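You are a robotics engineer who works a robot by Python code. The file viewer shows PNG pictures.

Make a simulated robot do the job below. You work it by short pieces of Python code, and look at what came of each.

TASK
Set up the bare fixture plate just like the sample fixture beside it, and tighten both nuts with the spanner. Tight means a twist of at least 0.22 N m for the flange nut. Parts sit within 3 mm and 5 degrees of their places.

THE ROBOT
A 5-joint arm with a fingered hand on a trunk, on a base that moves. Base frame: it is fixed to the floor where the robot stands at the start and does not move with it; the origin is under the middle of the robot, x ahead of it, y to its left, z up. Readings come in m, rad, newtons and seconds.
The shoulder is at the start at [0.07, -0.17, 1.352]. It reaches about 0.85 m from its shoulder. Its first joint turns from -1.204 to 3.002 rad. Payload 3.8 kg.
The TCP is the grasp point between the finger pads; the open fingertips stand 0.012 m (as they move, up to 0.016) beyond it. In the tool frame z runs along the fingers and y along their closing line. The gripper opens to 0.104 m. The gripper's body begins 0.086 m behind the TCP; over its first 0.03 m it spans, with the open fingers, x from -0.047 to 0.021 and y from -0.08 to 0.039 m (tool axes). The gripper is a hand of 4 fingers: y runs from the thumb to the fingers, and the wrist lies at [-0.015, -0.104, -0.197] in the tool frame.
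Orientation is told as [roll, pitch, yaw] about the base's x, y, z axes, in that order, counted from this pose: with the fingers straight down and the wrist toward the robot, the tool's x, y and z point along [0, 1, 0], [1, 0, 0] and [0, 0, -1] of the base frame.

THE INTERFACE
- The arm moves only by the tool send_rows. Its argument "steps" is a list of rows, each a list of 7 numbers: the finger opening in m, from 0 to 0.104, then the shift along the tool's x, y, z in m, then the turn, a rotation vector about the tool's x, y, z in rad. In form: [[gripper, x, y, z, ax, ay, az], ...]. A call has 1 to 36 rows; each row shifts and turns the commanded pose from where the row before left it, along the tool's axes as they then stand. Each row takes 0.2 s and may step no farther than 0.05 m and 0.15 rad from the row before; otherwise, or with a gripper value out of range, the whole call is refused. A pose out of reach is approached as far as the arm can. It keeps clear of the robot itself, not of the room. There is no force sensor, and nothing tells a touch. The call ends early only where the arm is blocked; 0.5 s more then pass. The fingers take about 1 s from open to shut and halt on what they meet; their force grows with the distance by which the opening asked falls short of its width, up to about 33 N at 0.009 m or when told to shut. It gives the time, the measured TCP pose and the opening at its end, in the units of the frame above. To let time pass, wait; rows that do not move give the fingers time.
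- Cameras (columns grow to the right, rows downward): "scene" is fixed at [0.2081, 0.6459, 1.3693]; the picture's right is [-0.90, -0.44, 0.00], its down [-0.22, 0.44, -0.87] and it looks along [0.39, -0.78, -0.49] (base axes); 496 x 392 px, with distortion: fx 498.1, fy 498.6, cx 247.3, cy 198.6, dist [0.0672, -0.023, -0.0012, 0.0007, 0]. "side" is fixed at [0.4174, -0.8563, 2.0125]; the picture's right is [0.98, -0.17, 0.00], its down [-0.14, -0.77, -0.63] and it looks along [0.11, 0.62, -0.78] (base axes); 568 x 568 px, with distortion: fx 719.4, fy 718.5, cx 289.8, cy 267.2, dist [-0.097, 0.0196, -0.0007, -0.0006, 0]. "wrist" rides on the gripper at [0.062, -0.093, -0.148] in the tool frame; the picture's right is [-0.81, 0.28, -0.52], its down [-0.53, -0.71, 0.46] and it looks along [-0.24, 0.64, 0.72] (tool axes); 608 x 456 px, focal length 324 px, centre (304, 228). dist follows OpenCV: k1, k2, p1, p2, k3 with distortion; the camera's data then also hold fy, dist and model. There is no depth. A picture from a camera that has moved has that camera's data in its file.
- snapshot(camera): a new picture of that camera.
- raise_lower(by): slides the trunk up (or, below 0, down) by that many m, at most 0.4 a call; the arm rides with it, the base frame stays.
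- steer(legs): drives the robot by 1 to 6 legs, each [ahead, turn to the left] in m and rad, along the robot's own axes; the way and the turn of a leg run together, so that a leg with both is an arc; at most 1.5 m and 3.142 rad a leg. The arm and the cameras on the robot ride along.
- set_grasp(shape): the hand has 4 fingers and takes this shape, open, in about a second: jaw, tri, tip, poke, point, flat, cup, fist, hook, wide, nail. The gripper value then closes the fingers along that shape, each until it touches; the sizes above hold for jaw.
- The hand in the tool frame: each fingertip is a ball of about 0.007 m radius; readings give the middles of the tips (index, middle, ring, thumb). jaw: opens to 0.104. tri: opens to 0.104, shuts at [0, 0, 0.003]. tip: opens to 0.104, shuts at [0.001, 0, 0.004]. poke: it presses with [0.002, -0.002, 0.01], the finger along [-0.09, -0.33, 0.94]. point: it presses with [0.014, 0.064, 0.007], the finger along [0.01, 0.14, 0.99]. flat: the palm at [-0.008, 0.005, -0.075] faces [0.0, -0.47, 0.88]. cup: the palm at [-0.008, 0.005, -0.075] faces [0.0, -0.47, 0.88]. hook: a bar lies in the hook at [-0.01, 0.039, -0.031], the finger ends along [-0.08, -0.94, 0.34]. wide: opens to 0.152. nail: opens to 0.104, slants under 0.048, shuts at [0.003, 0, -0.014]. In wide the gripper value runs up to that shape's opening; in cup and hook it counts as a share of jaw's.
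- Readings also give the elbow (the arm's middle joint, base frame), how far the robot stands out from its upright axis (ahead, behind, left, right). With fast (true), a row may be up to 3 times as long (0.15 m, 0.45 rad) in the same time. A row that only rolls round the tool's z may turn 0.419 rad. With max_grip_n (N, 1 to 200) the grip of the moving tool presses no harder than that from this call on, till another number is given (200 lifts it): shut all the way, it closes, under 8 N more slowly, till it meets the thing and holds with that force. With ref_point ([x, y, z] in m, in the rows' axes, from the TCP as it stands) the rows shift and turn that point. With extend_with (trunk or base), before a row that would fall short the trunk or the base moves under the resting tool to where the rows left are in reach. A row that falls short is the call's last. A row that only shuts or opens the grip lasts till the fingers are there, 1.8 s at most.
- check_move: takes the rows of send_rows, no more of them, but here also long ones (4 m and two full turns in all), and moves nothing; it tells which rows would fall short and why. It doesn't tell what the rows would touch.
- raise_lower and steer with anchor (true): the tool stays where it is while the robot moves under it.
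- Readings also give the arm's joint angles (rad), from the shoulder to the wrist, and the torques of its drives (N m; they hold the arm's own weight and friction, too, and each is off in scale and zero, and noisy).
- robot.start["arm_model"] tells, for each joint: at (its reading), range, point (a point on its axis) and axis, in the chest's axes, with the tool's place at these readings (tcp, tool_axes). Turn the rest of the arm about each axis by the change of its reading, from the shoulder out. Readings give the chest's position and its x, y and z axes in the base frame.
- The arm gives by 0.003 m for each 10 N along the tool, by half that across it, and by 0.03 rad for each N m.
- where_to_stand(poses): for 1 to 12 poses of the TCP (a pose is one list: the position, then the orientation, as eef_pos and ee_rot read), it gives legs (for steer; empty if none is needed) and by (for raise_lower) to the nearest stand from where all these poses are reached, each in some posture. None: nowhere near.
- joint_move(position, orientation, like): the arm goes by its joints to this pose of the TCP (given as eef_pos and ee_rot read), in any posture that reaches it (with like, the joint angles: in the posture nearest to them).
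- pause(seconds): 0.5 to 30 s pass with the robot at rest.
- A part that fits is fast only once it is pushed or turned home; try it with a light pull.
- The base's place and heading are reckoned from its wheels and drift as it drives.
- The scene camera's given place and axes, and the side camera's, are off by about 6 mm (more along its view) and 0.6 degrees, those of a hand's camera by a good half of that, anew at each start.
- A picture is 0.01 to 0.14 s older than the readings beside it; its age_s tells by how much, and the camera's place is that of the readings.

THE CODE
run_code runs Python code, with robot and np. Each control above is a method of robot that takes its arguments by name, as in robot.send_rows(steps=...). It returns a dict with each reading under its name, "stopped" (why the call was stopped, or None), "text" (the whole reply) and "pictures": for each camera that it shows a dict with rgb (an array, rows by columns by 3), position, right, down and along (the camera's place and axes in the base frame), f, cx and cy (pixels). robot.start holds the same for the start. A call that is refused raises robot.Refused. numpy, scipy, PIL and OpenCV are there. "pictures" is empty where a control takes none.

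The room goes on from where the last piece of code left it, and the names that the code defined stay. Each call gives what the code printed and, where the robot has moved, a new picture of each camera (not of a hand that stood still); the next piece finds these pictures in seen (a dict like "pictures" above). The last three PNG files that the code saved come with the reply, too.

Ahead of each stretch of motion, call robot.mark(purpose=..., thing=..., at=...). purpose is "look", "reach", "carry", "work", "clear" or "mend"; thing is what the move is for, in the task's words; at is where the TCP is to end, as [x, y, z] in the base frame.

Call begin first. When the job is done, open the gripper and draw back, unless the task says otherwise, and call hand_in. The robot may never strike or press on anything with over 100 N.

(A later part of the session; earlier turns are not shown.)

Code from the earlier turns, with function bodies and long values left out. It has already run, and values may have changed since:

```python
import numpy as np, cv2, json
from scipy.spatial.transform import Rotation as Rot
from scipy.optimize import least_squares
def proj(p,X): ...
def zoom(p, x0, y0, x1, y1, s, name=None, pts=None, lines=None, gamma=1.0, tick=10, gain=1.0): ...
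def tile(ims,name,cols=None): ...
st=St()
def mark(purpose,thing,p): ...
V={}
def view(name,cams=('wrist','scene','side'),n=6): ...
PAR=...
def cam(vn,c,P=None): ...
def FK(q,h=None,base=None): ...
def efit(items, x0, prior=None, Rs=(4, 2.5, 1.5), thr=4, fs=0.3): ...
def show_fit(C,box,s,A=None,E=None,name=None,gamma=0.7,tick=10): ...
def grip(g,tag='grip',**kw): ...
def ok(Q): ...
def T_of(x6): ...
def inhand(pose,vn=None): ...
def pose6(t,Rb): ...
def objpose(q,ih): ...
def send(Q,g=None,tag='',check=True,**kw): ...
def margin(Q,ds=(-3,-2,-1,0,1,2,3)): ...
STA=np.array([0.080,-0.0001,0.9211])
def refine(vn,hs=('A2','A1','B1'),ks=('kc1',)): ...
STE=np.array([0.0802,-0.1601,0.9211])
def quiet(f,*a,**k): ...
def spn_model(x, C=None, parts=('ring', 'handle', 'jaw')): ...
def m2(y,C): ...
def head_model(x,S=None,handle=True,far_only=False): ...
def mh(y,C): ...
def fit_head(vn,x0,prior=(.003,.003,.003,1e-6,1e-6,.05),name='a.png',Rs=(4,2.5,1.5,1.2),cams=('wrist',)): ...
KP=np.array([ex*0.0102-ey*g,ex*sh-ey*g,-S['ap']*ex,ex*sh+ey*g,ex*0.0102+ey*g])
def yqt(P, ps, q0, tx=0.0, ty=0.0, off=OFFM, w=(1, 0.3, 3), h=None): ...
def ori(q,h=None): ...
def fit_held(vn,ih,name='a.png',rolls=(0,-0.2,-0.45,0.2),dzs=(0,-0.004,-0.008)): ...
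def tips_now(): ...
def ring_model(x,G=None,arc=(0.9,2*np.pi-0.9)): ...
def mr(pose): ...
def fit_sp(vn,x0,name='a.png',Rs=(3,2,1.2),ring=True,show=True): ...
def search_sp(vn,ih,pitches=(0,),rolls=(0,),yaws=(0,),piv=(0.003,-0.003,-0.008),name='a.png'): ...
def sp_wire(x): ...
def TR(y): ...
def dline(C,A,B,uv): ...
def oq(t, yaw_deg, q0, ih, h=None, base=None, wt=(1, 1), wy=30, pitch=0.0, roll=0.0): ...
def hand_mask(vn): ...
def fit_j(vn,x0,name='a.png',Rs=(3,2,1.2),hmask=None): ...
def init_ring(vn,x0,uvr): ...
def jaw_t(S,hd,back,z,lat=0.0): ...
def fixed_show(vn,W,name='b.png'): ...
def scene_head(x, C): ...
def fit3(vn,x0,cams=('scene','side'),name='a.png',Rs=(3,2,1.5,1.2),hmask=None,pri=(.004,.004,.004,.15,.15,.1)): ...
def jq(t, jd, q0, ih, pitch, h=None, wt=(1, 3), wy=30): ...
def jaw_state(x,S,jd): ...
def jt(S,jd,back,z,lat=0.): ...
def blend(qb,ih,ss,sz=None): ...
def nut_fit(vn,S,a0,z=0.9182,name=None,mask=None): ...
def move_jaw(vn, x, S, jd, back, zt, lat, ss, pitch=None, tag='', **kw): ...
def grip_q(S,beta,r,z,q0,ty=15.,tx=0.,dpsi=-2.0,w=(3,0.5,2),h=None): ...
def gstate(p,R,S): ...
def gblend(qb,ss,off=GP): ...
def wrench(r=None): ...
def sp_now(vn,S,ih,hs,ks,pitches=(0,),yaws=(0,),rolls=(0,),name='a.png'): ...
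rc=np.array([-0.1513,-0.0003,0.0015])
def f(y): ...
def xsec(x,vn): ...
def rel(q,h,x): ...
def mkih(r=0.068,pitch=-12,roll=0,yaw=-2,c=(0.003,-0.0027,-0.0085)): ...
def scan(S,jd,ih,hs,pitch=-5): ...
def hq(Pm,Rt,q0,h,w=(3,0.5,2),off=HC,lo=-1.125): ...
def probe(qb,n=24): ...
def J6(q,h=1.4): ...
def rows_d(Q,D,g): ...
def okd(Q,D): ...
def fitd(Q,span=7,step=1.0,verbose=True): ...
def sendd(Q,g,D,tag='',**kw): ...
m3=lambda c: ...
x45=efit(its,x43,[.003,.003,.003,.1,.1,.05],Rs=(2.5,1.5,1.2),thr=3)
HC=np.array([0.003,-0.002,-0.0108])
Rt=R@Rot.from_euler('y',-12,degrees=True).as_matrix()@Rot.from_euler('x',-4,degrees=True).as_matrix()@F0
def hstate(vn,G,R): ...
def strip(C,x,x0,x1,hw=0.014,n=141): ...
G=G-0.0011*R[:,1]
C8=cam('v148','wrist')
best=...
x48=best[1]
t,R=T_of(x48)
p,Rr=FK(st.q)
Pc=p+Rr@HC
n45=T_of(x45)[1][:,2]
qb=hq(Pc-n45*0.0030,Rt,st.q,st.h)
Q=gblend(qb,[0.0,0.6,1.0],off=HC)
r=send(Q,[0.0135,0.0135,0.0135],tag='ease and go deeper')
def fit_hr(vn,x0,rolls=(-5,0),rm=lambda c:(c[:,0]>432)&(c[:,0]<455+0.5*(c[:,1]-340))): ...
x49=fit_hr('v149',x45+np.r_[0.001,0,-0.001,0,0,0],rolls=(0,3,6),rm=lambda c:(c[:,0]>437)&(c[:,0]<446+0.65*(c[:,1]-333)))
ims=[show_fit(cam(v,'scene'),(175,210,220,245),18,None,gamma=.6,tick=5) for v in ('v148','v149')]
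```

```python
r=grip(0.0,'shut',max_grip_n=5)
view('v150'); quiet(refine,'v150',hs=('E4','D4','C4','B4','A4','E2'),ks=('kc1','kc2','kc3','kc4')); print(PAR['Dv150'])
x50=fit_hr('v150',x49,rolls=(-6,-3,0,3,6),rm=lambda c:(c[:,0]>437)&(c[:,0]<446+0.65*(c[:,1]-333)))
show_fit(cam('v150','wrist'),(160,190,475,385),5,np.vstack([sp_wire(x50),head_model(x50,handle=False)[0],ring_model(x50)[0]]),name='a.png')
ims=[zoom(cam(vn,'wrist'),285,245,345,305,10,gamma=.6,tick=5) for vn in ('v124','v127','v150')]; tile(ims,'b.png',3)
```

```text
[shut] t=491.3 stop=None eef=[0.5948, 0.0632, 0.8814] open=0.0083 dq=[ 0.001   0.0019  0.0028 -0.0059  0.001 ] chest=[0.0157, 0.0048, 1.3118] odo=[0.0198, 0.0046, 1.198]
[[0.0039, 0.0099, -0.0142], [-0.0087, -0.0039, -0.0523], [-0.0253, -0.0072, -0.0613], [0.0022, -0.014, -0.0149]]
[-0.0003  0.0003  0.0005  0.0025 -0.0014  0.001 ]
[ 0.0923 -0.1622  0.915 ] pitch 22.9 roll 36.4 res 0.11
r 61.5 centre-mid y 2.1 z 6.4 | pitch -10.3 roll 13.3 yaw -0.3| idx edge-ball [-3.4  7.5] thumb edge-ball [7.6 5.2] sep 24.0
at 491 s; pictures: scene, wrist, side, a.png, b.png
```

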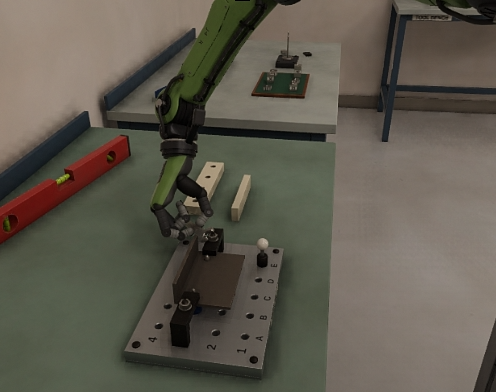

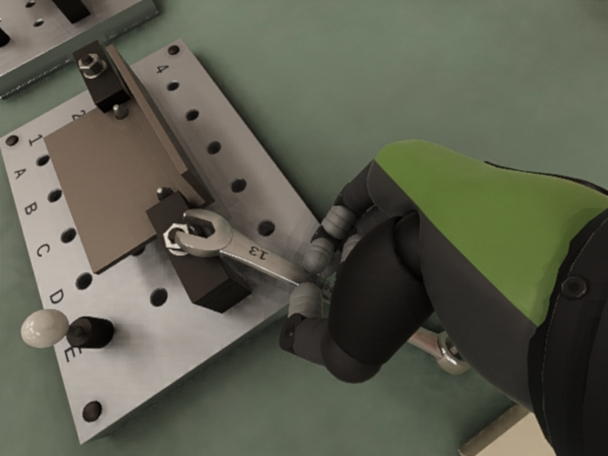

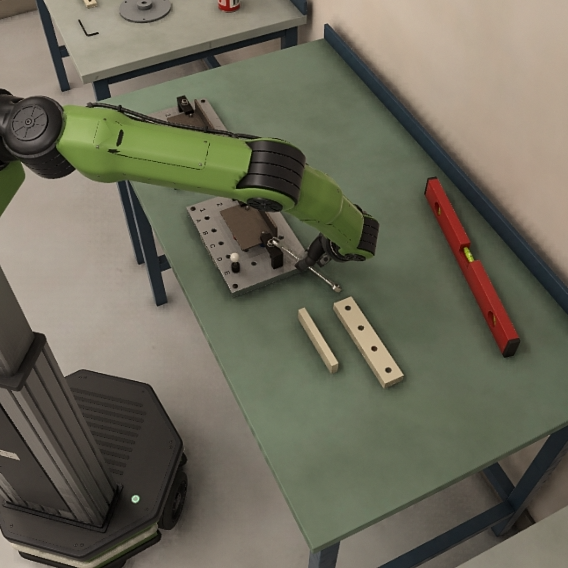

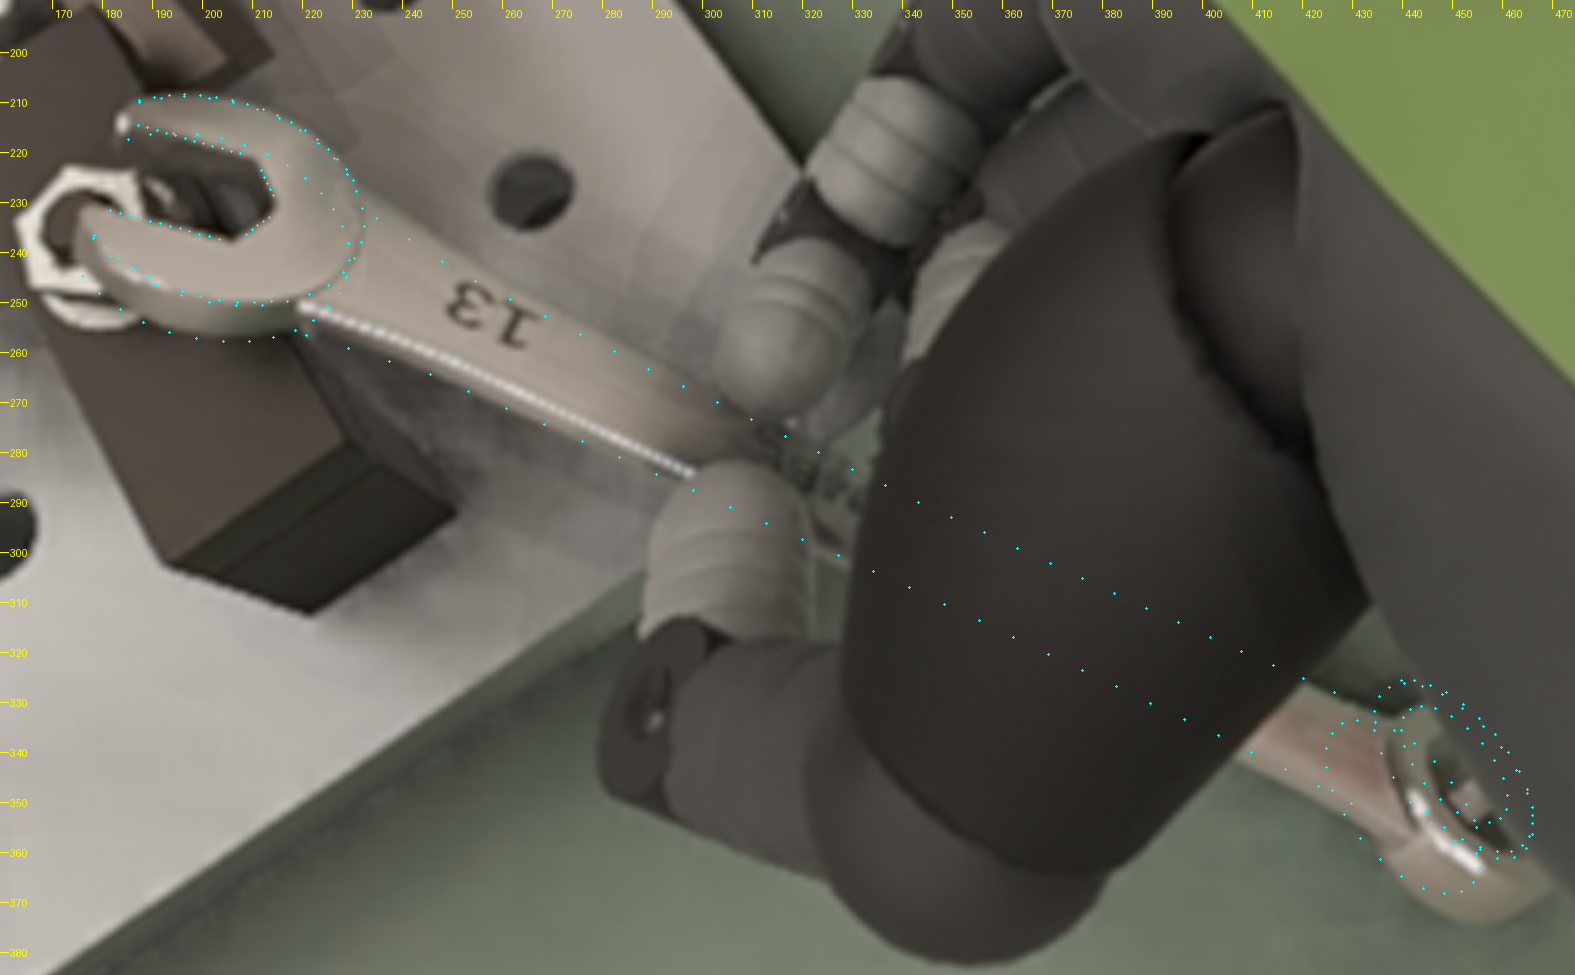

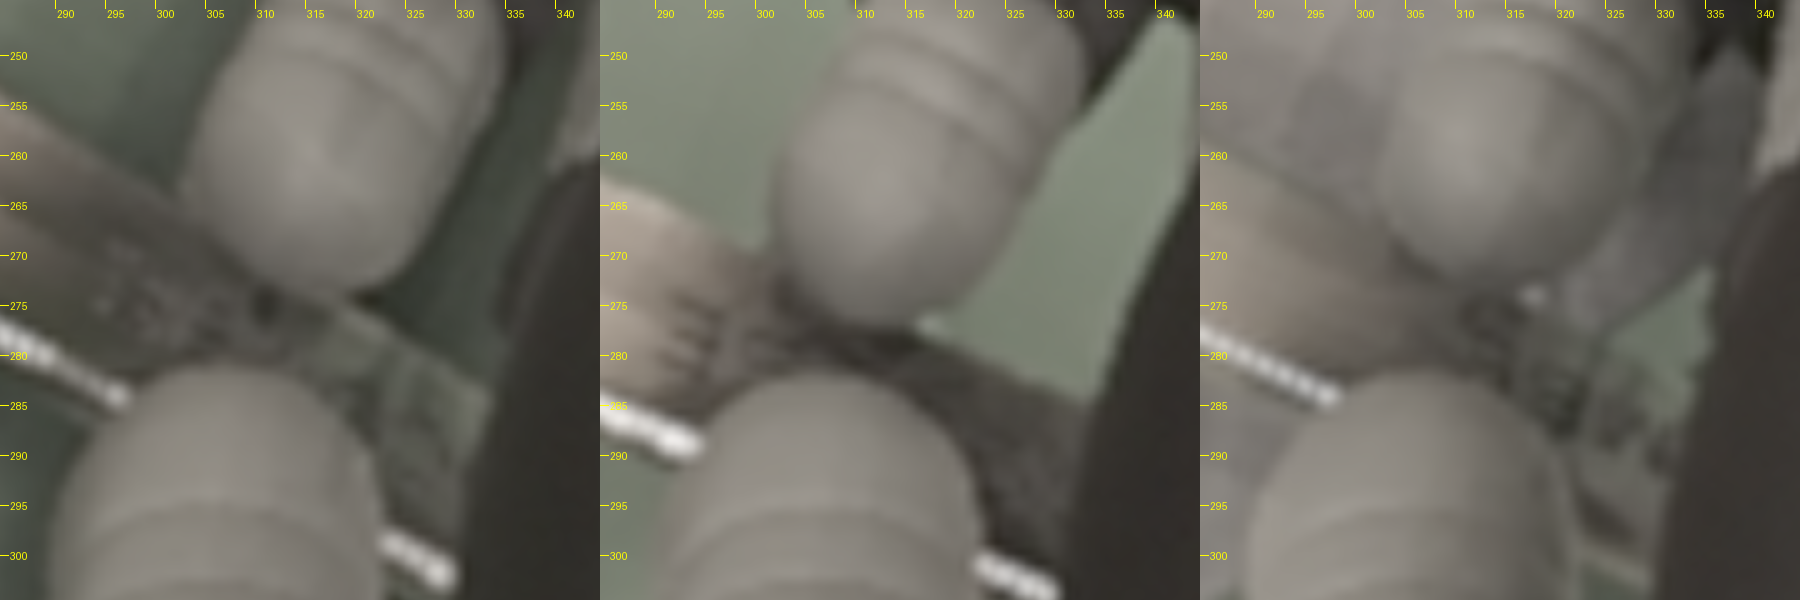

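```python
p,Rr=FK(st.q); Pc=p+Rr@HC
qb=hq(Pc+[0.002,-0.001,0.026],Rr,st.q,st.h); print(qb,np.degrees(Rot.from_matrix(Rr.T@FK(qb)[1]).as_rotvec()).round(1)); Q=gblend(qb,[0.1,0.3,0.55,0.8,1.0],off=HC); margin(Q)
mark('carry','spanner',Pc+[0.002,-0.001,0.026])
r=send(Q,0.0,tag='lift the spanner'); print(r['fingertips'])
view('v151'); quiet(refine,'v151',hs=('E4','D4','C4','B4','A4','E2'),ks=('kc1','kc2','kc3','kc4')); print(PAR['Dv151'])
ih=inhand(x49,'v149'); x51=search_sp('v151',ih,pitches=(-15,-10,-5,0,5,10),rolls=(-20,-10,0,10,20),yaws=(-3,0,3)); print(xsec(x51,'v151'))
ims=[zoom(cam(vn,'wrist'),285,245,345,305,10,gamma=.6,tick=5) for vn in ('v127','v150','v151')]; tile(ims,'b.png',3)
```

```text
[-1.0737  1.5639  1.1239  0.9634  2.2133] [ 0.2  7.9 -0.3]
margin  -3:NO -2:ok -1:ok 0:ok 1:ok 2:ok 3:ok
[lift the spanner] t=492.8 stop=None eef=[0.5969, 0.0623, 0.9069] open=0.0076 dq=[ 0.0007  0.0001  0.0021 -0.0034  0.0017] chest=[0.0156, 0.0043, 1.3123] odo=[0.0198, 0.0046, 1.198]
   reached-planned mm [0.1 0.7 0.3]
[[0.0042, 0.0102, -0.0128], [-0.0092, -0.0031, -0.0568], [-0.0258, -0.0046, -0.0639], [0.0028, -0.0117, -0.016]]
[-0.0007 -0.0005 -0.0004  0.0001 -0.0028 -0.0003]
v151 head [ 0.0991 -0.1664  0.9479] yaw 137.8 pitch(head up) 32.3 roll 40.8 res 0.19 | in hand [63.3  0.5 -0.1] [-2.4 -8.9 26. ]
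r 60.2 centre-mid y 2.6 z 7.3 | pitch -9.0 roll 26.9 yaw -2.4| idx edge-ball [-2.5  8.7] thumb edge-ball [7.6 5.9] sep 22.2
at 493 s; pictures: scene, wrist, side, a.png, b.png
```

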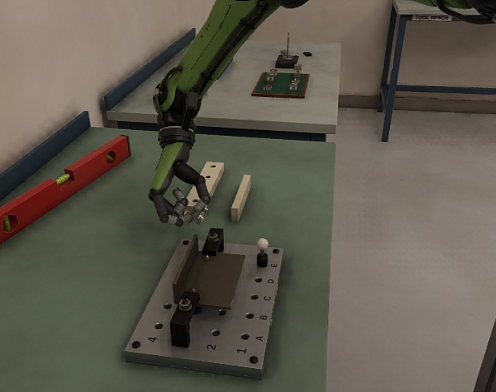

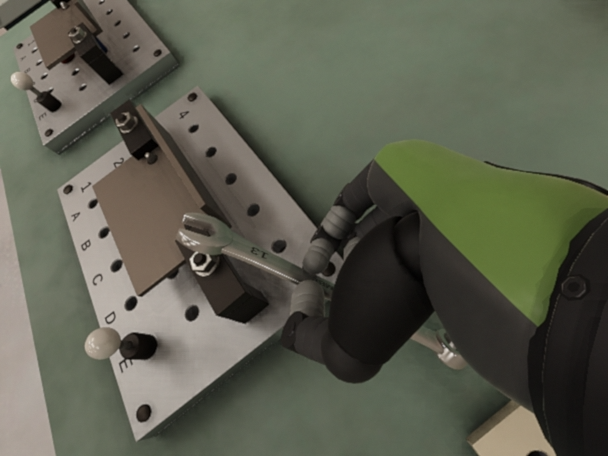

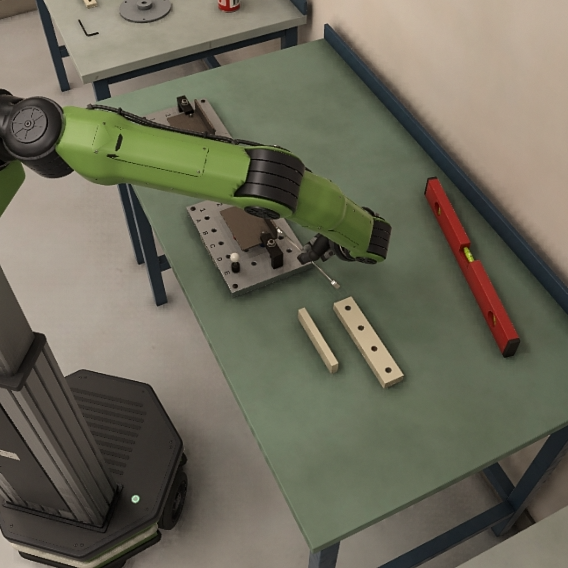

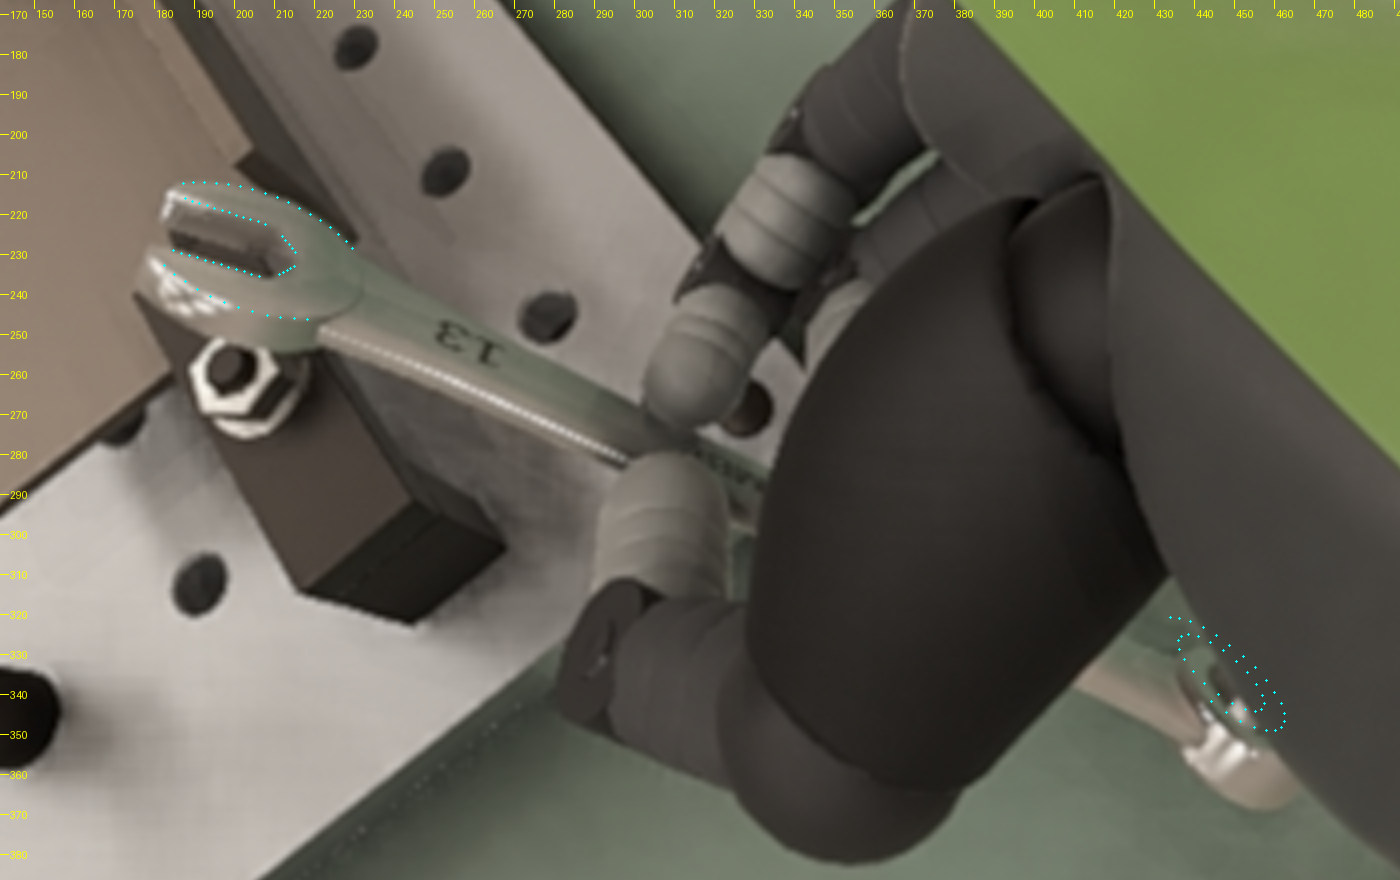

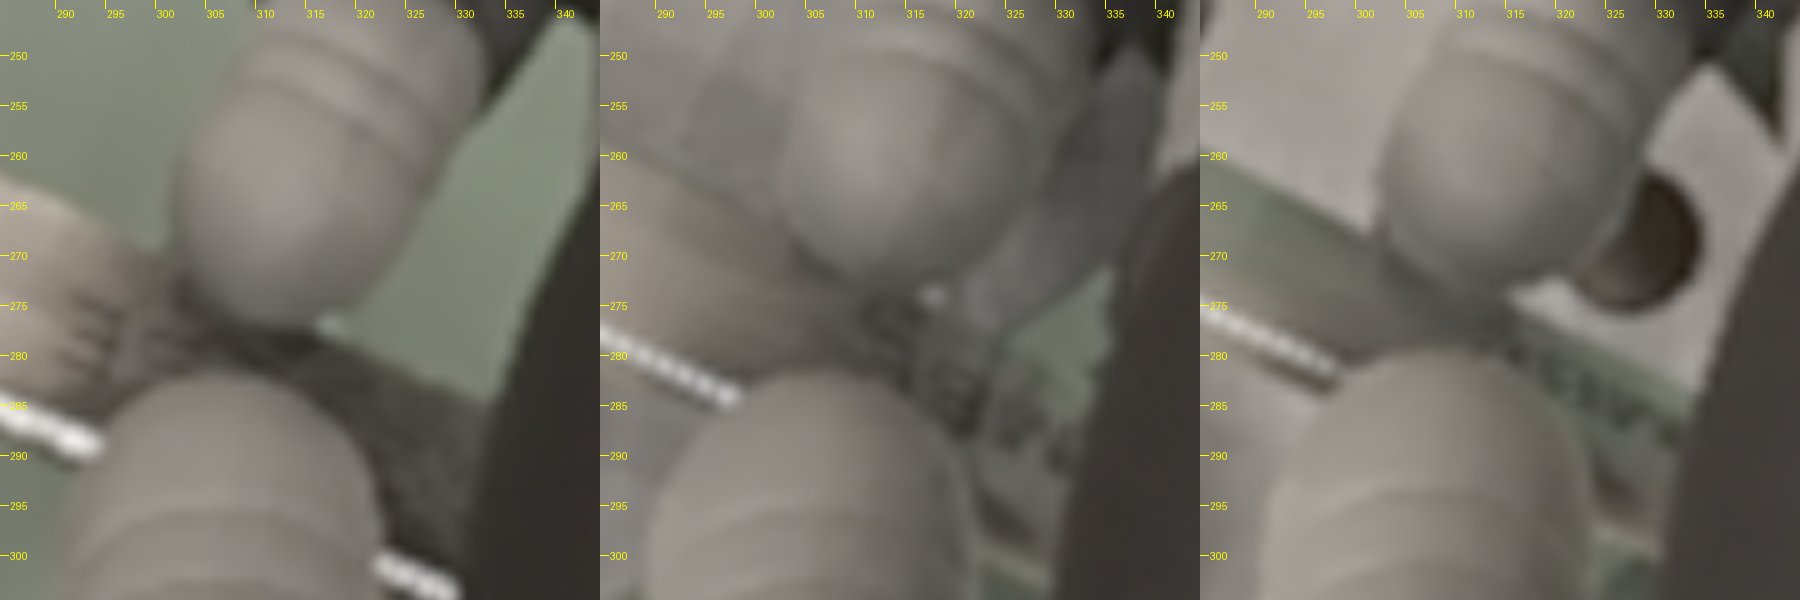

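```python
view('v152'); PAR['Dv152']=PAR['Dv151'].copy()
rm=lambda c:(c[:,0]>436)&(c[:,0]<446+0.65*(c[:,1]-333))
d=np.abs(np.asarray(V['v152']['wrist']['rgb']).astype(float)-np.asarray(V['v151']['wrist']['rgb']).astype(float)).mean(2); print('diff',d[200:260,170:240].mean(),d[50:110,170:240].mean())
Cw,Cs,Cd=[cam('v152',c) for c in ('wrist','scene','side')]
zoom(Cw,165,200,245,265,14,'a.png',gamma=.7,tick=5)
tile([zoom(Cs,160,190,225,245,12,gamma=.6,tick=5),zoom(Cd,265,220,350,300,9,gamma=.6),zoom(Cw,420,320,475,375,12,gamma=.7,tick=5)],'b.png',2)
```

```text
diff 3.7693121693121694 4.4756613756613755
at 493 s; pictures: a.png, b.png
```

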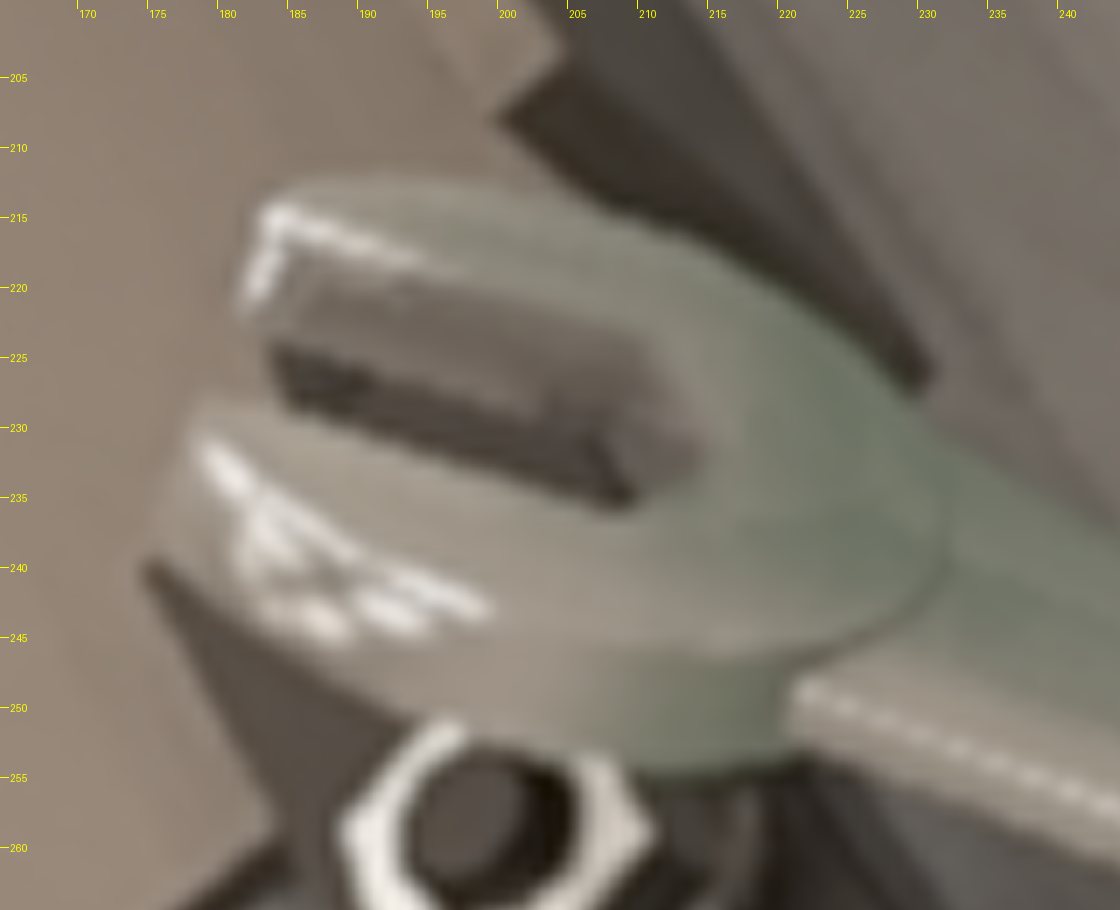

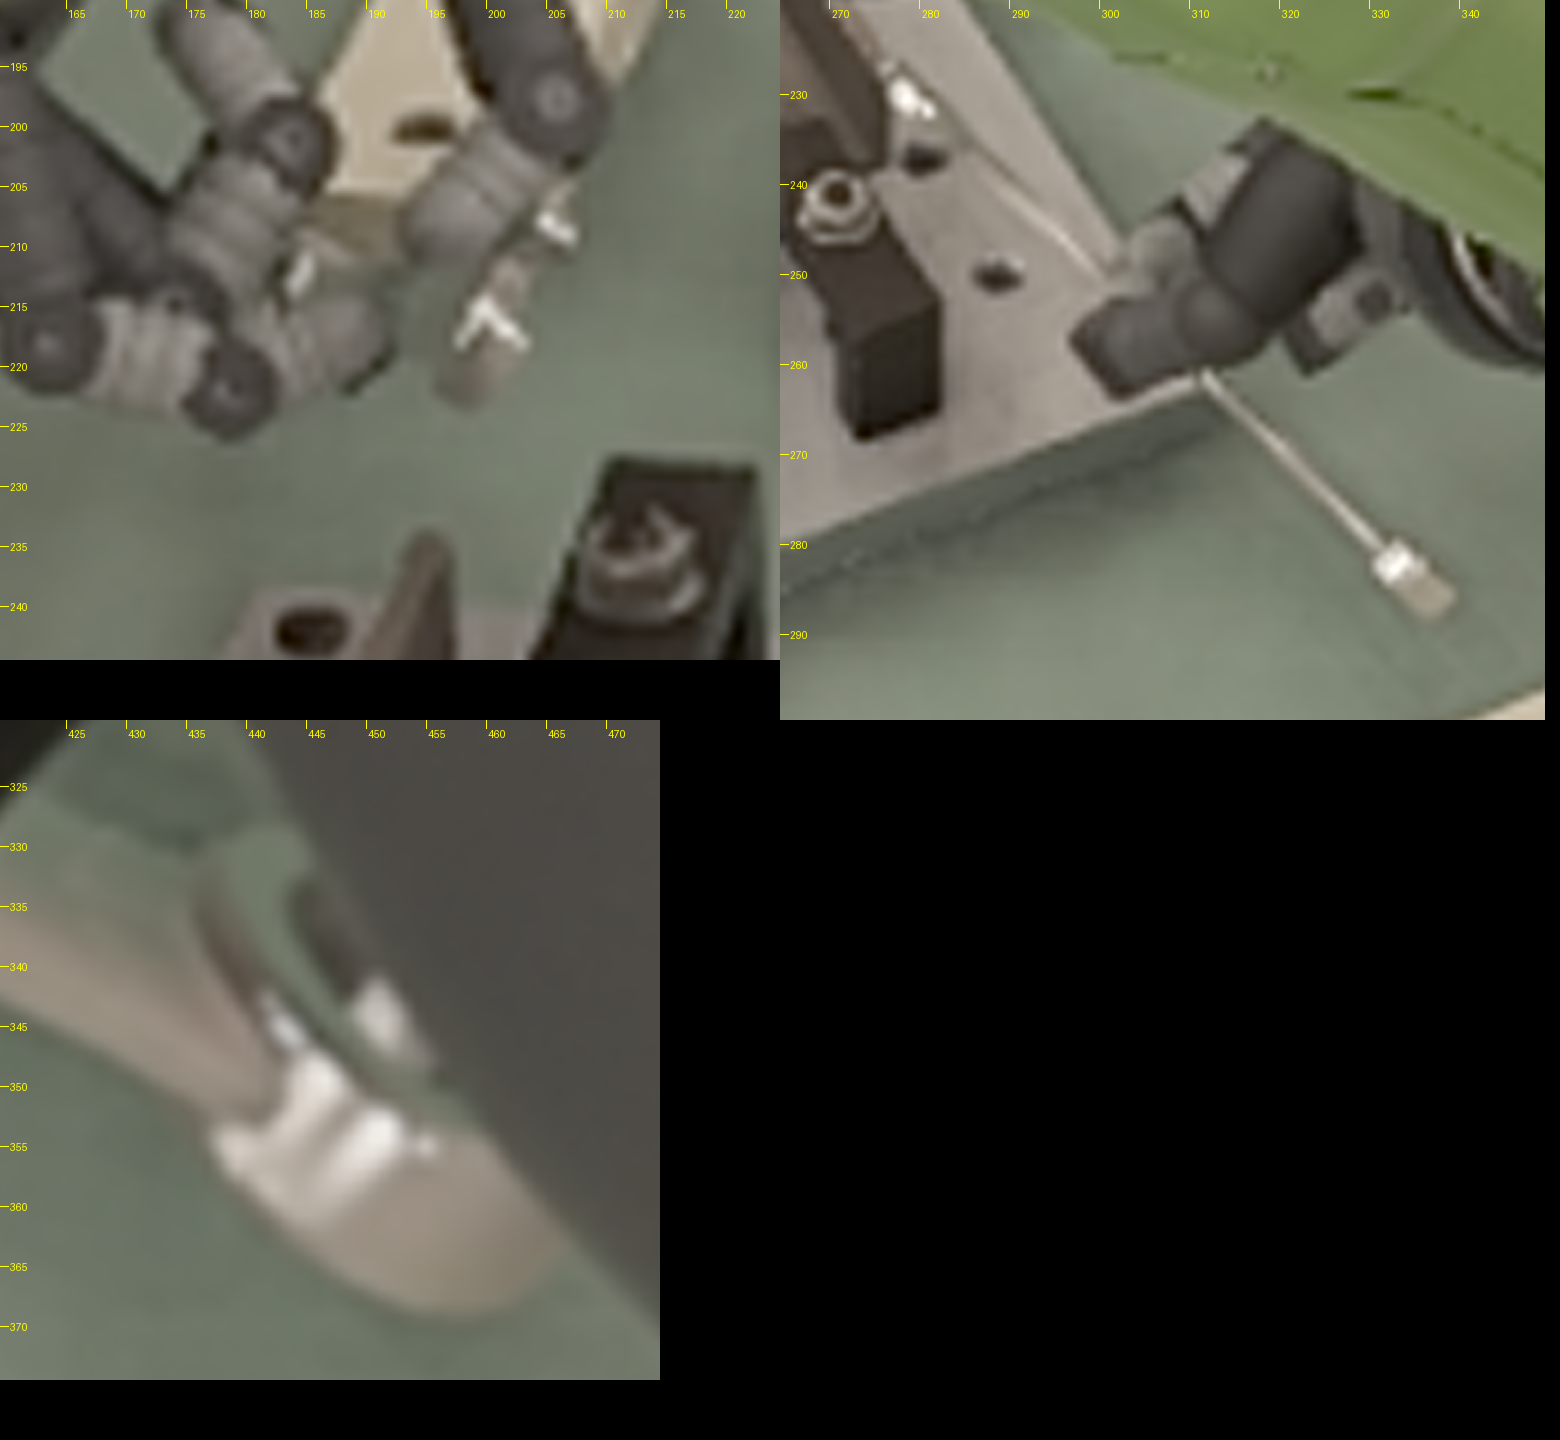

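```python
uvk=np.array([[184.5,214.5],[210.5,223.5],[215.5,231.5],[209.5,236.3],[180.5,228.2]])
def f(y):
    t,R=TR(y); r=[(proj(Cw,t+KP@R.T)-uvk).ravel()]
    r+=[(proj(Cw,t+R@rc)[0]-[451.5,342])*.5,(proj(Cd,t+R@[-0.1513,0,-0.00275])[0]-[334.5,284.1]),(proj(Cs,t+(KP[[0,4]]+[0,0,-0.00275])@R.T)-[[201.3,217],[205.5,208.6]]).ravel()*.7]
    return np.concatenate(r)
so=least_squares(f,[0.099,-0.166,0.948,np.radians(124),np.radians(30),np.radians(48)],x_scale=[.001]*3+[.02]*3); y=so.x
print(y[:3],np.degrees(y[3:]),so.fun.round(1)); x52=pose6(*TR(y)); W=sp_wire(x52); print('lowest',W[np.argmin(W[:,2])]); print(xsec(x52,'v152'))
show_fit(Cw,(160,190,475,385),5,np.vstack([W,head_model(x52,handle=False)[0],ring_model(x52)[0]]),name='a.png'); fixed_show('v152',W)
ih9=inhand(x52,'v152')
print('E'); 
for jd in (199.4,169.4,139.4): print(jd); scan(STE,jd,ih9,(1.1,1.15,1.2,1.25,1.3,1.35,1.4,1.44,1.48))
print('A')
for jd in (199.4,169.4): print(jd); scan(STA,jd,ih9,(1.0,1.05,1.1,1.15,1.2,1.25,1.3,1.35,1.4))
```

```text
[ 0.0997 -0.1683  0.9504] [121.0294  31.4351  50.9983] [-0.5 -0.   0.3 -0.2  1.6  0.5 -0.6  0.2 -0.4 -0.7  0.1 -0.2 -0.4 -0.1  1.  -0.3  0.3  0.6]
lowest [ 0.166  -0.2785  0.8587]
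r 60.3 centre-mid y -0.4 z 4.2 | pitch -9.4 roll 26.4 yaw -1.1| idx edge-ball [-5.5  5.5] thumb edge-ball [4.6 2.9] sep 22.2
E
199.4
   h 1.2 [-0.76  1.53  1.06  1.39  1.39] yaw,pitch,roll [ 0.4 15.4 -2.1] elbow 1.170
   h 1.25 [-0.76  1.46  1.11  1.26  1.14] yaw,pitch,roll [ 0.1  2.6 -0.8] elbow 1.204
   h 1.3 [-0.75  1.37  1.15  1.15  0.87] yaw,pitch,roll [  0.  -10.7   0.7] elbow 1.231
   h 1.35 [-0.73  1.26  1.18  1.05  0.57] yaw,pitch,roll [  0.5 -25.    2.5] elbow 1.252
169.4
   h 1.35 [-0.7   1.14  1.1   0.92  1.25] yaw,pitch,roll [ 0.1 10.  -0.5] elbow 1.221
   h 1.4 [-0.65  1.03  1.09  0.83  0.95] yaw,pitch,roll [ 0. -4. -0.] elbow 1.243
   h 1.44 [-0.59  0.93  1.06  0.8   0.7 ] yaw,pitch,roll [  0.  -14.8   0.4] elbow 1.255
   h 1.48 [-0.53  0.83  1.01  0.77  0.46] yaw,pitch,roll [  0.4 -24.9   2.2] elbow 1.268
139.4
   h 1.48 [-0.52  0.76  0.94  0.6   1.23] yaw,pitch,roll [-0.7 14.4  4.4] elbow 1.253
   h 1.48 [-0.58  0.81  1.07  0.45  1.24] yaw,pitch,roll [-1.3 11.7  9.1] elbow 1.269
A
199.4
   h 1.1 [-0.52  1.74  1.44  1.02  1.69] yaw,pitch,roll [ 0.3 14.3 -1.5] elbow 1.135
   h 1.15 [-0.55  1.68  1.49  0.89  1.47] yaw,pitch,roll [ 0.1  4.1 -0.8] elbow 1.166
   h 1.2 [-0.57  1.6   1.54  0.76  1.21] yaw,pitch,roll [ 0.  -7.4  0.2] elbow 1.191
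   h 1.25 [-0.58  1.47  1.6   0.63  0.9 ] yaw,pitch,roll [  0.2 -20.8   1.2] elbow 1.206
169.4
   h 1.3 [-0.61  1.25  1.62  0.33  1.29] yaw,pitch,roll [0.  3.9 0.1] elbow 1.196
   h 1.35 [-0.56  1.07  1.63  0.23  0.9 ] yaw,pitch,roll [ -0.  -11.8  -0.3] elbow 1.197
   h 1.4 [-0.49  0.88  1.56  0.24  0.52] yaw,pitch,roll [ -0.2 -24.6  -0.6] elbow 1.196
at 493 s; pictures: a.png, b.png
```

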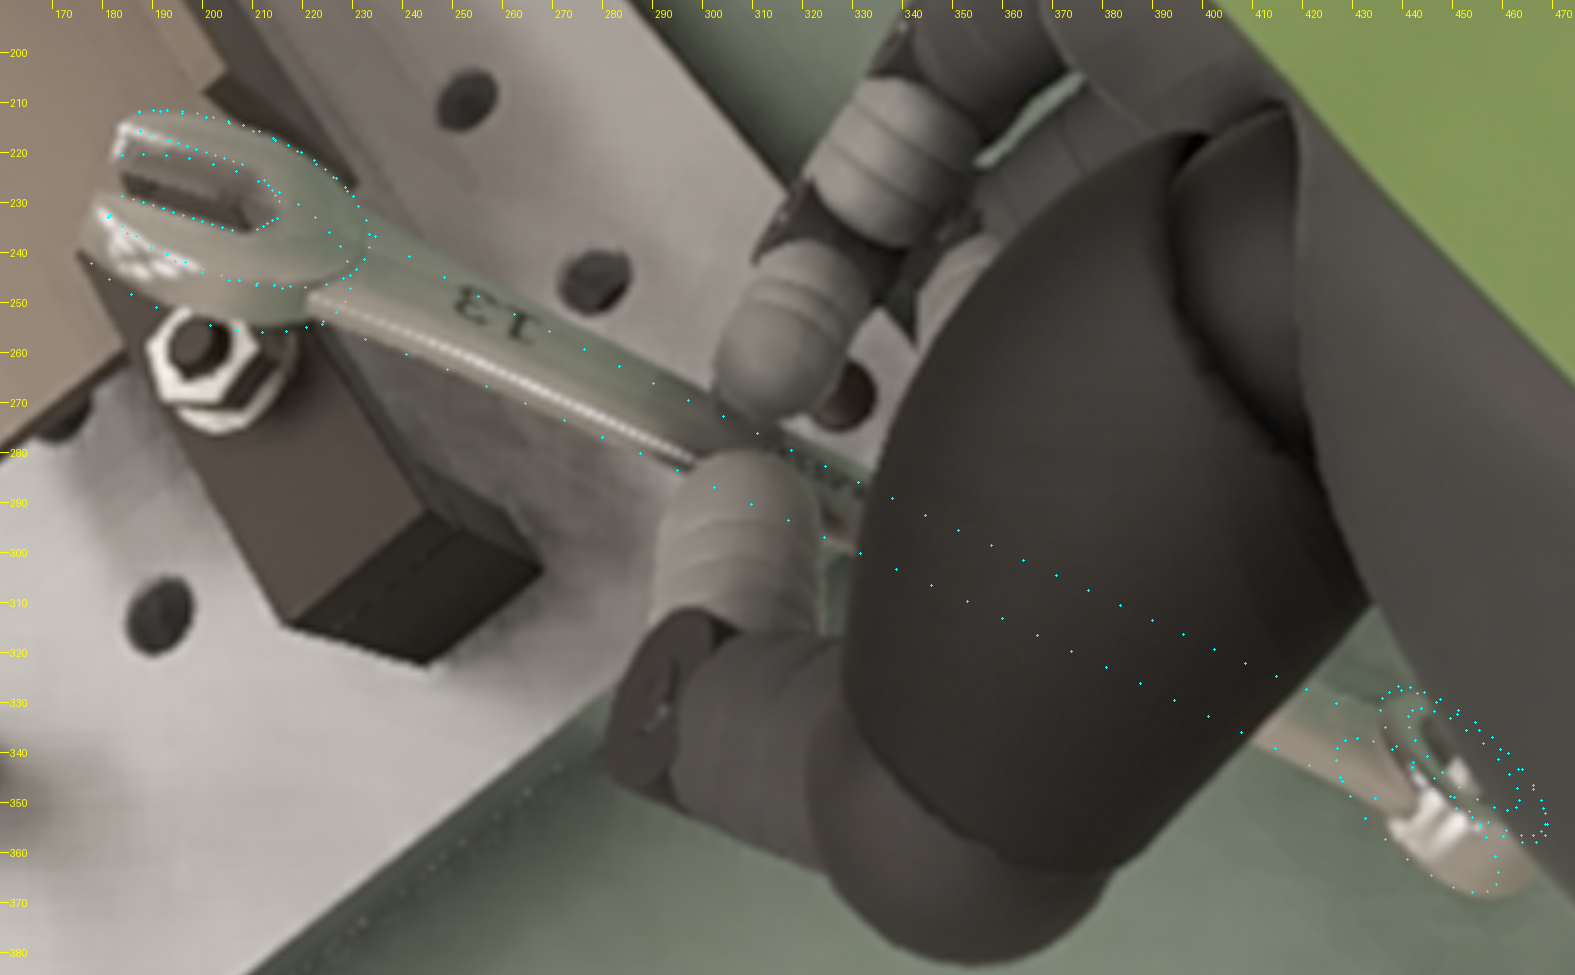

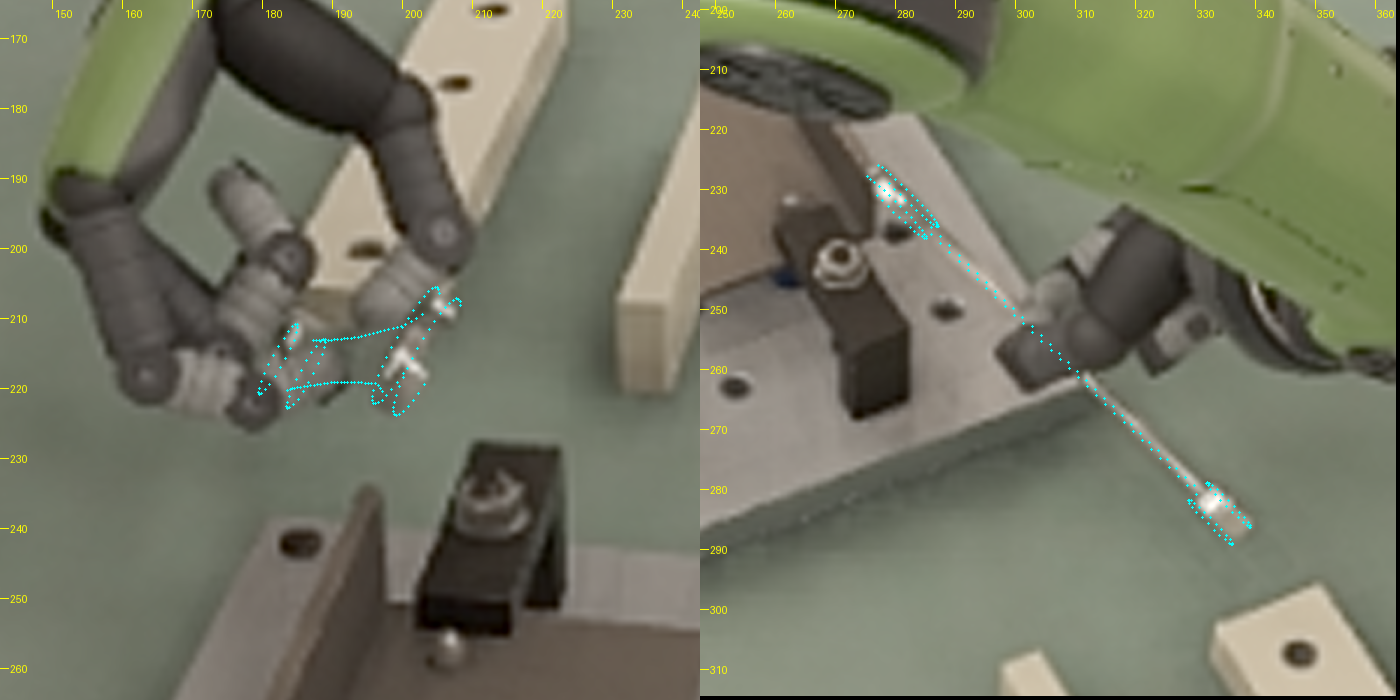

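```python
def jpos(S,jd0,back,z,lat=0.,th=0.):
    # tips' middle at (back-10.2 mm) behind the nut on the flats' axis, shifted by lat (to the jaw's left); jaw turned by th
    tm=jt(S,jd0,back-0.0102,z,lat); a=np.radians(jd0+th); return tm-0.0102*np.array([np.cos(a),np.sin(a),0])
JE=199.4
tgt=jpos(STE,JE,0.022,0.9187+0.040,0.006,-6); print(tgt)
qb=jq(tgt,JE-6,np.array([-0.75,1.4,1.13,1.2,1.0]),ih9,-3); print(qb,jaw_state(objpose(qb,ih9),STE,JE))
n=15; ss=(1-np.cos(np.linspace(0,np.pi,n+1)[1:]))/2; ss=0.5*ss+0.5*np.linspace(0,1,n+1)[1:]
Q=blend(qb,ih9,ss,sz=np.minimum(1,ss*2))
for q in Q:
    x=objpose(q,ih9); W=sp_wire(x); p,Rr=FK(q); t_,R_=T_of(x); print(q.round(2),x[:3].round(3),'head low %.3f ring low %.3f'%(W[:56,2].min(),W[56:104,2].min()),'ring',W[56:104].mean(0).round(3),'pitch %.0f roll %.0f'%(np.degrees(np.arcsin(R_[2,0])),np.degrees(np.arctan2(R_[2,1],R_[2,2]))),'knuckles z',(p+np.array([[0.003,0.028,-0.014],[0.003,-0.033,-0.024]])@Rr.T)[:,2].round(3))
margin(Q)
```

```text
[ 0.1032 -0.1595  0.9587]
[-0.7116  1.3993  1.0778  1.1743  1.0794] back 22.2 lat(centre) 7.1 lat(tips) 6.0 | yaw err -6.0 pitch -3.2 roll 0.0 | tip bottoms 952.4 952.4 centre bottom 953.0
[-1.06  1.56  1.12  0.96  2.17] [ 0.1   -0.168  0.952] head low 0.935 ring low 0.861 ring [ 0.17  -0.276  0.872] pitch 31 roll 49 knuckles z [0.912 0.939]
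[-1.04  1.55  1.12  0.96  2.11] [ 0.101 -0.168  0.952] head low 0.936 ring low 0.862 ring [ 0.178 -0.271  0.874] pitch 31 roll 45 knuckles z [0.914 0.939]
[-1.02  1.54  1.12  0.96  2.05] [ 0.101 -0.167  0.953] head low 0.938 ring low 0.865 ring [ 0.187 -0.265  0.876] pitch 30 roll 41 knuckles z [0.917 0.939]
[-0.99  1.53  1.12  0.97  1.97] [ 0.101 -0.167  0.954] head low 0.939 ring low 0.869 ring [ 0.196 -0.257  0.88 ] pitch 29 roll 37 knuckles z [0.921 0.939]
[-0.96  1.52  1.11  0.98  1.88] [ 0.101 -0.166  0.956] head low 0.941 ring low 0.875 ring [ 0.206 -0.249  0.885] pitch 27 roll 32 knuckles z [0.926 0.94 ]
[-0.93  1.5   1.11  0.99  1.79] [ 0.101 -0.165  0.957] head low 0.943 ring low 0.882 ring [ 0.216 -0.239  0.892] pitch 25 roll 27 knuckles z [0.932 0.941]
[-0.89  1.49  1.11  1.01  1.69] [ 0.102 -0.164  0.958] head low 0.945 ring low 0.890 ring [ 0.225 -0.228  0.899] pitch 22 roll 22 knuckles z [0.938 0.943]
[-0.86  1.47  1.1   1.03  1.59] [ 0.102 -0.164  0.959] head low 0.947 ring low 0.900 ring [ 0.234 -0.218  0.908] pitch 19 roll 18 knuckles z [0.944 0.944]
[-0.83  1.46  1.1   1.05  1.5 ] [ 0.102 -0.163  0.959] head low 0.948 ring low 0.909 ring [ 0.24  -0.207  0.917] pitch 15 roll 13 knuckles z [0.95  0.946]
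[-0.8   1.44  1.09  1.07  1.4 ] [ 0.102 -0.162  0.959] head low 0.949 ring low 0.919 ring [ 0.246 -0.197  0.926] pitch 11 roll 10 knuckles z [0.955 0.947]
[-0.77  1.43  1.09  1.09  1.32] [ 0.103 -0.161  0.959] head low 0.950 ring low 0.929 ring [ 0.25  -0.188  0.935] pitch 8 roll 7 knuckles z [0.961 0.949]
[-0.75  1.42  1.09  1.12  1.24] [ 0.103 -0.161  0.959] head low 0.952 ring low 0.939 ring [ 0.252 -0.18   0.944] pitch 4 roll 4 knuckles z [0.966 0.951]
[-0.74  1.41  1.08  1.14  1.18] [ 0.103 -0.16   0.959] head low 0.953 ring low 0.947 ring [ 0.253 -0.173  0.952] pitch 1 roll 2 knuckles z [0.97  0.953]
[-0.72  1.4   1.08  1.16  1.12] [ 0.103 -0.16   0.959] head low 0.953 ring low 0.954 ring [ 0.254 -0.168  0.959] pitch -1 roll 0 knuckles z [0.973 0.955]
[-0.71  1.4   1.08  1.17  1.08] [ 0.103 -0.159  0.959] head low 0.953 ring low 0.959 ring [ 0.254 -0.164  0.964] pitch -3 roll -1 knuckles z [0.976 0.957]
margin  -3:ok -2:ok -1:ok 0:ok 1:ok 2:ok 3:ok
at 493 s; pictures: scene, wrist, side
```

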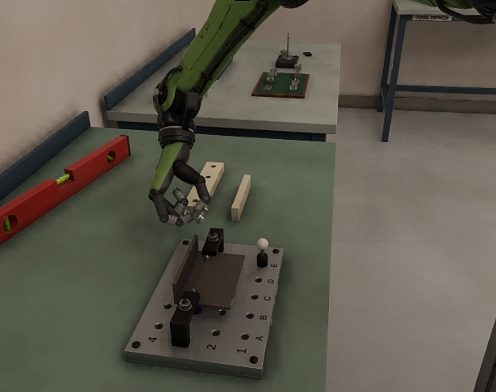

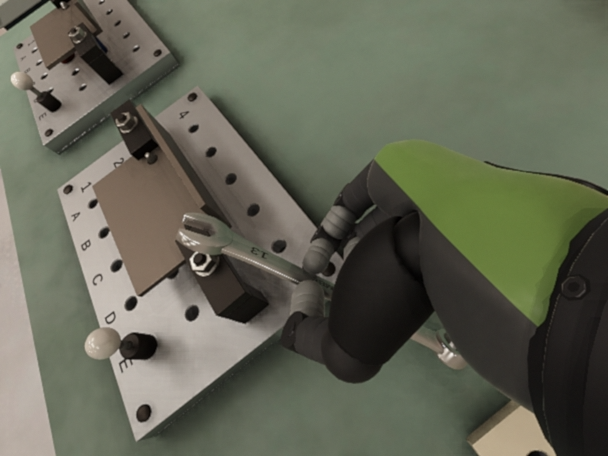

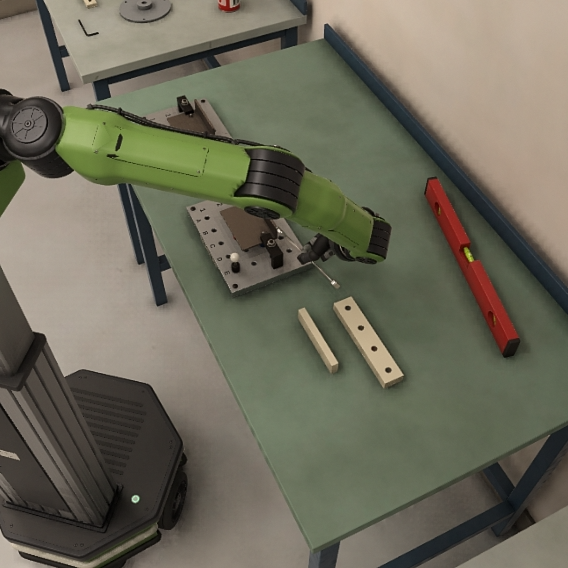

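```python
mark('carry','spanner to the second flange nut',FK(qb)[0])
r=send(Q,0.0,tag='level over nut E'); print(r['fingertips'])
HSE=dict(hs=('E4','D4','C4','B4','A4','E2','D1','C1','B1'),ks=('kc1','kc2','kc3','kc4'))
view('v153'); refine('v153',**HSE)
x53=search_sp('v153',ih9,pitches=(-25,-15,-10,-5,0,5,10),rolls=(-30,-20,-10,0,10,20),yaws=(-3,0,3)); print(xsec(x53,'v153')); print(jaw_state(x53,STE,JE)); fixed_show('v153',sp_wire(x53))
```

```text
[level over nut E] t=496.2 stop=None eef=[0.6244, 0.1281, 0.9488] open=0.0068 dq=[ 0.0016 -0.0033 -0.0028 -0.0013 -0.0024] chest=[0.0156, 0.0045, 1.3123] odo=[0.0198, 0.0046, 1.198]
   reached-planned mm [ 0.7 -0.8 -0.7]
[[0.0042, 0.0102, -0.0128], [-0.0092, -0.0031, -0.0568], [-0.0258, -0.0046, -0.0639], [0.0031, -0.0127, -0.015]]
{'E4': ((0.19, -0.66), True), 'D4': ((0.6, -0.21), True), 'C4': ((0.36, -0.06), True), 'B4': ((0.5, -0.32), True), 'A4': ((0.36, -1.73), False), 'E2': ((-0.11, 0.2), True), 'D1': ((-0.21, 0.57), True), 'C1': ((-0.47, 0.3), True), 'B1': ((-0.7, 0.19), True), 'kc1': ((-0.43, -0.44), True), 'kc2': ((-0.4, -0.76), True), 'kc3': ((-0.07, -0.31), True)}
D [-0.0004  0.0003  0.      0.001  -0.0037 -0.0005]
v153 head [ 0.1027 -0.1569  0.9622] yaw 180.7 pitch(head up) 3.2 roll -4.3 res 0.13 | in hand [64.5  3.6 -5.5] [-0.4 -2.2 22.7]
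r 60.8 centre-mid y 4.2 z 8.6 | pitch -2.2 roll 23.4 yaw -0.4| idx edge-ball [-1.2 10.2] thumb edge-ball [9.6 7.1] sep 23.0
back 22.2 lat(centre) 4.1 lat(tips) 3.4 | yaw err -3.6 pitch 2.0 roll -5.0 | tip bottoms 956.3 957.4 centre bottom 956.5
at 496 s; pictures: scene, wrist, side, a.png, b.png
```

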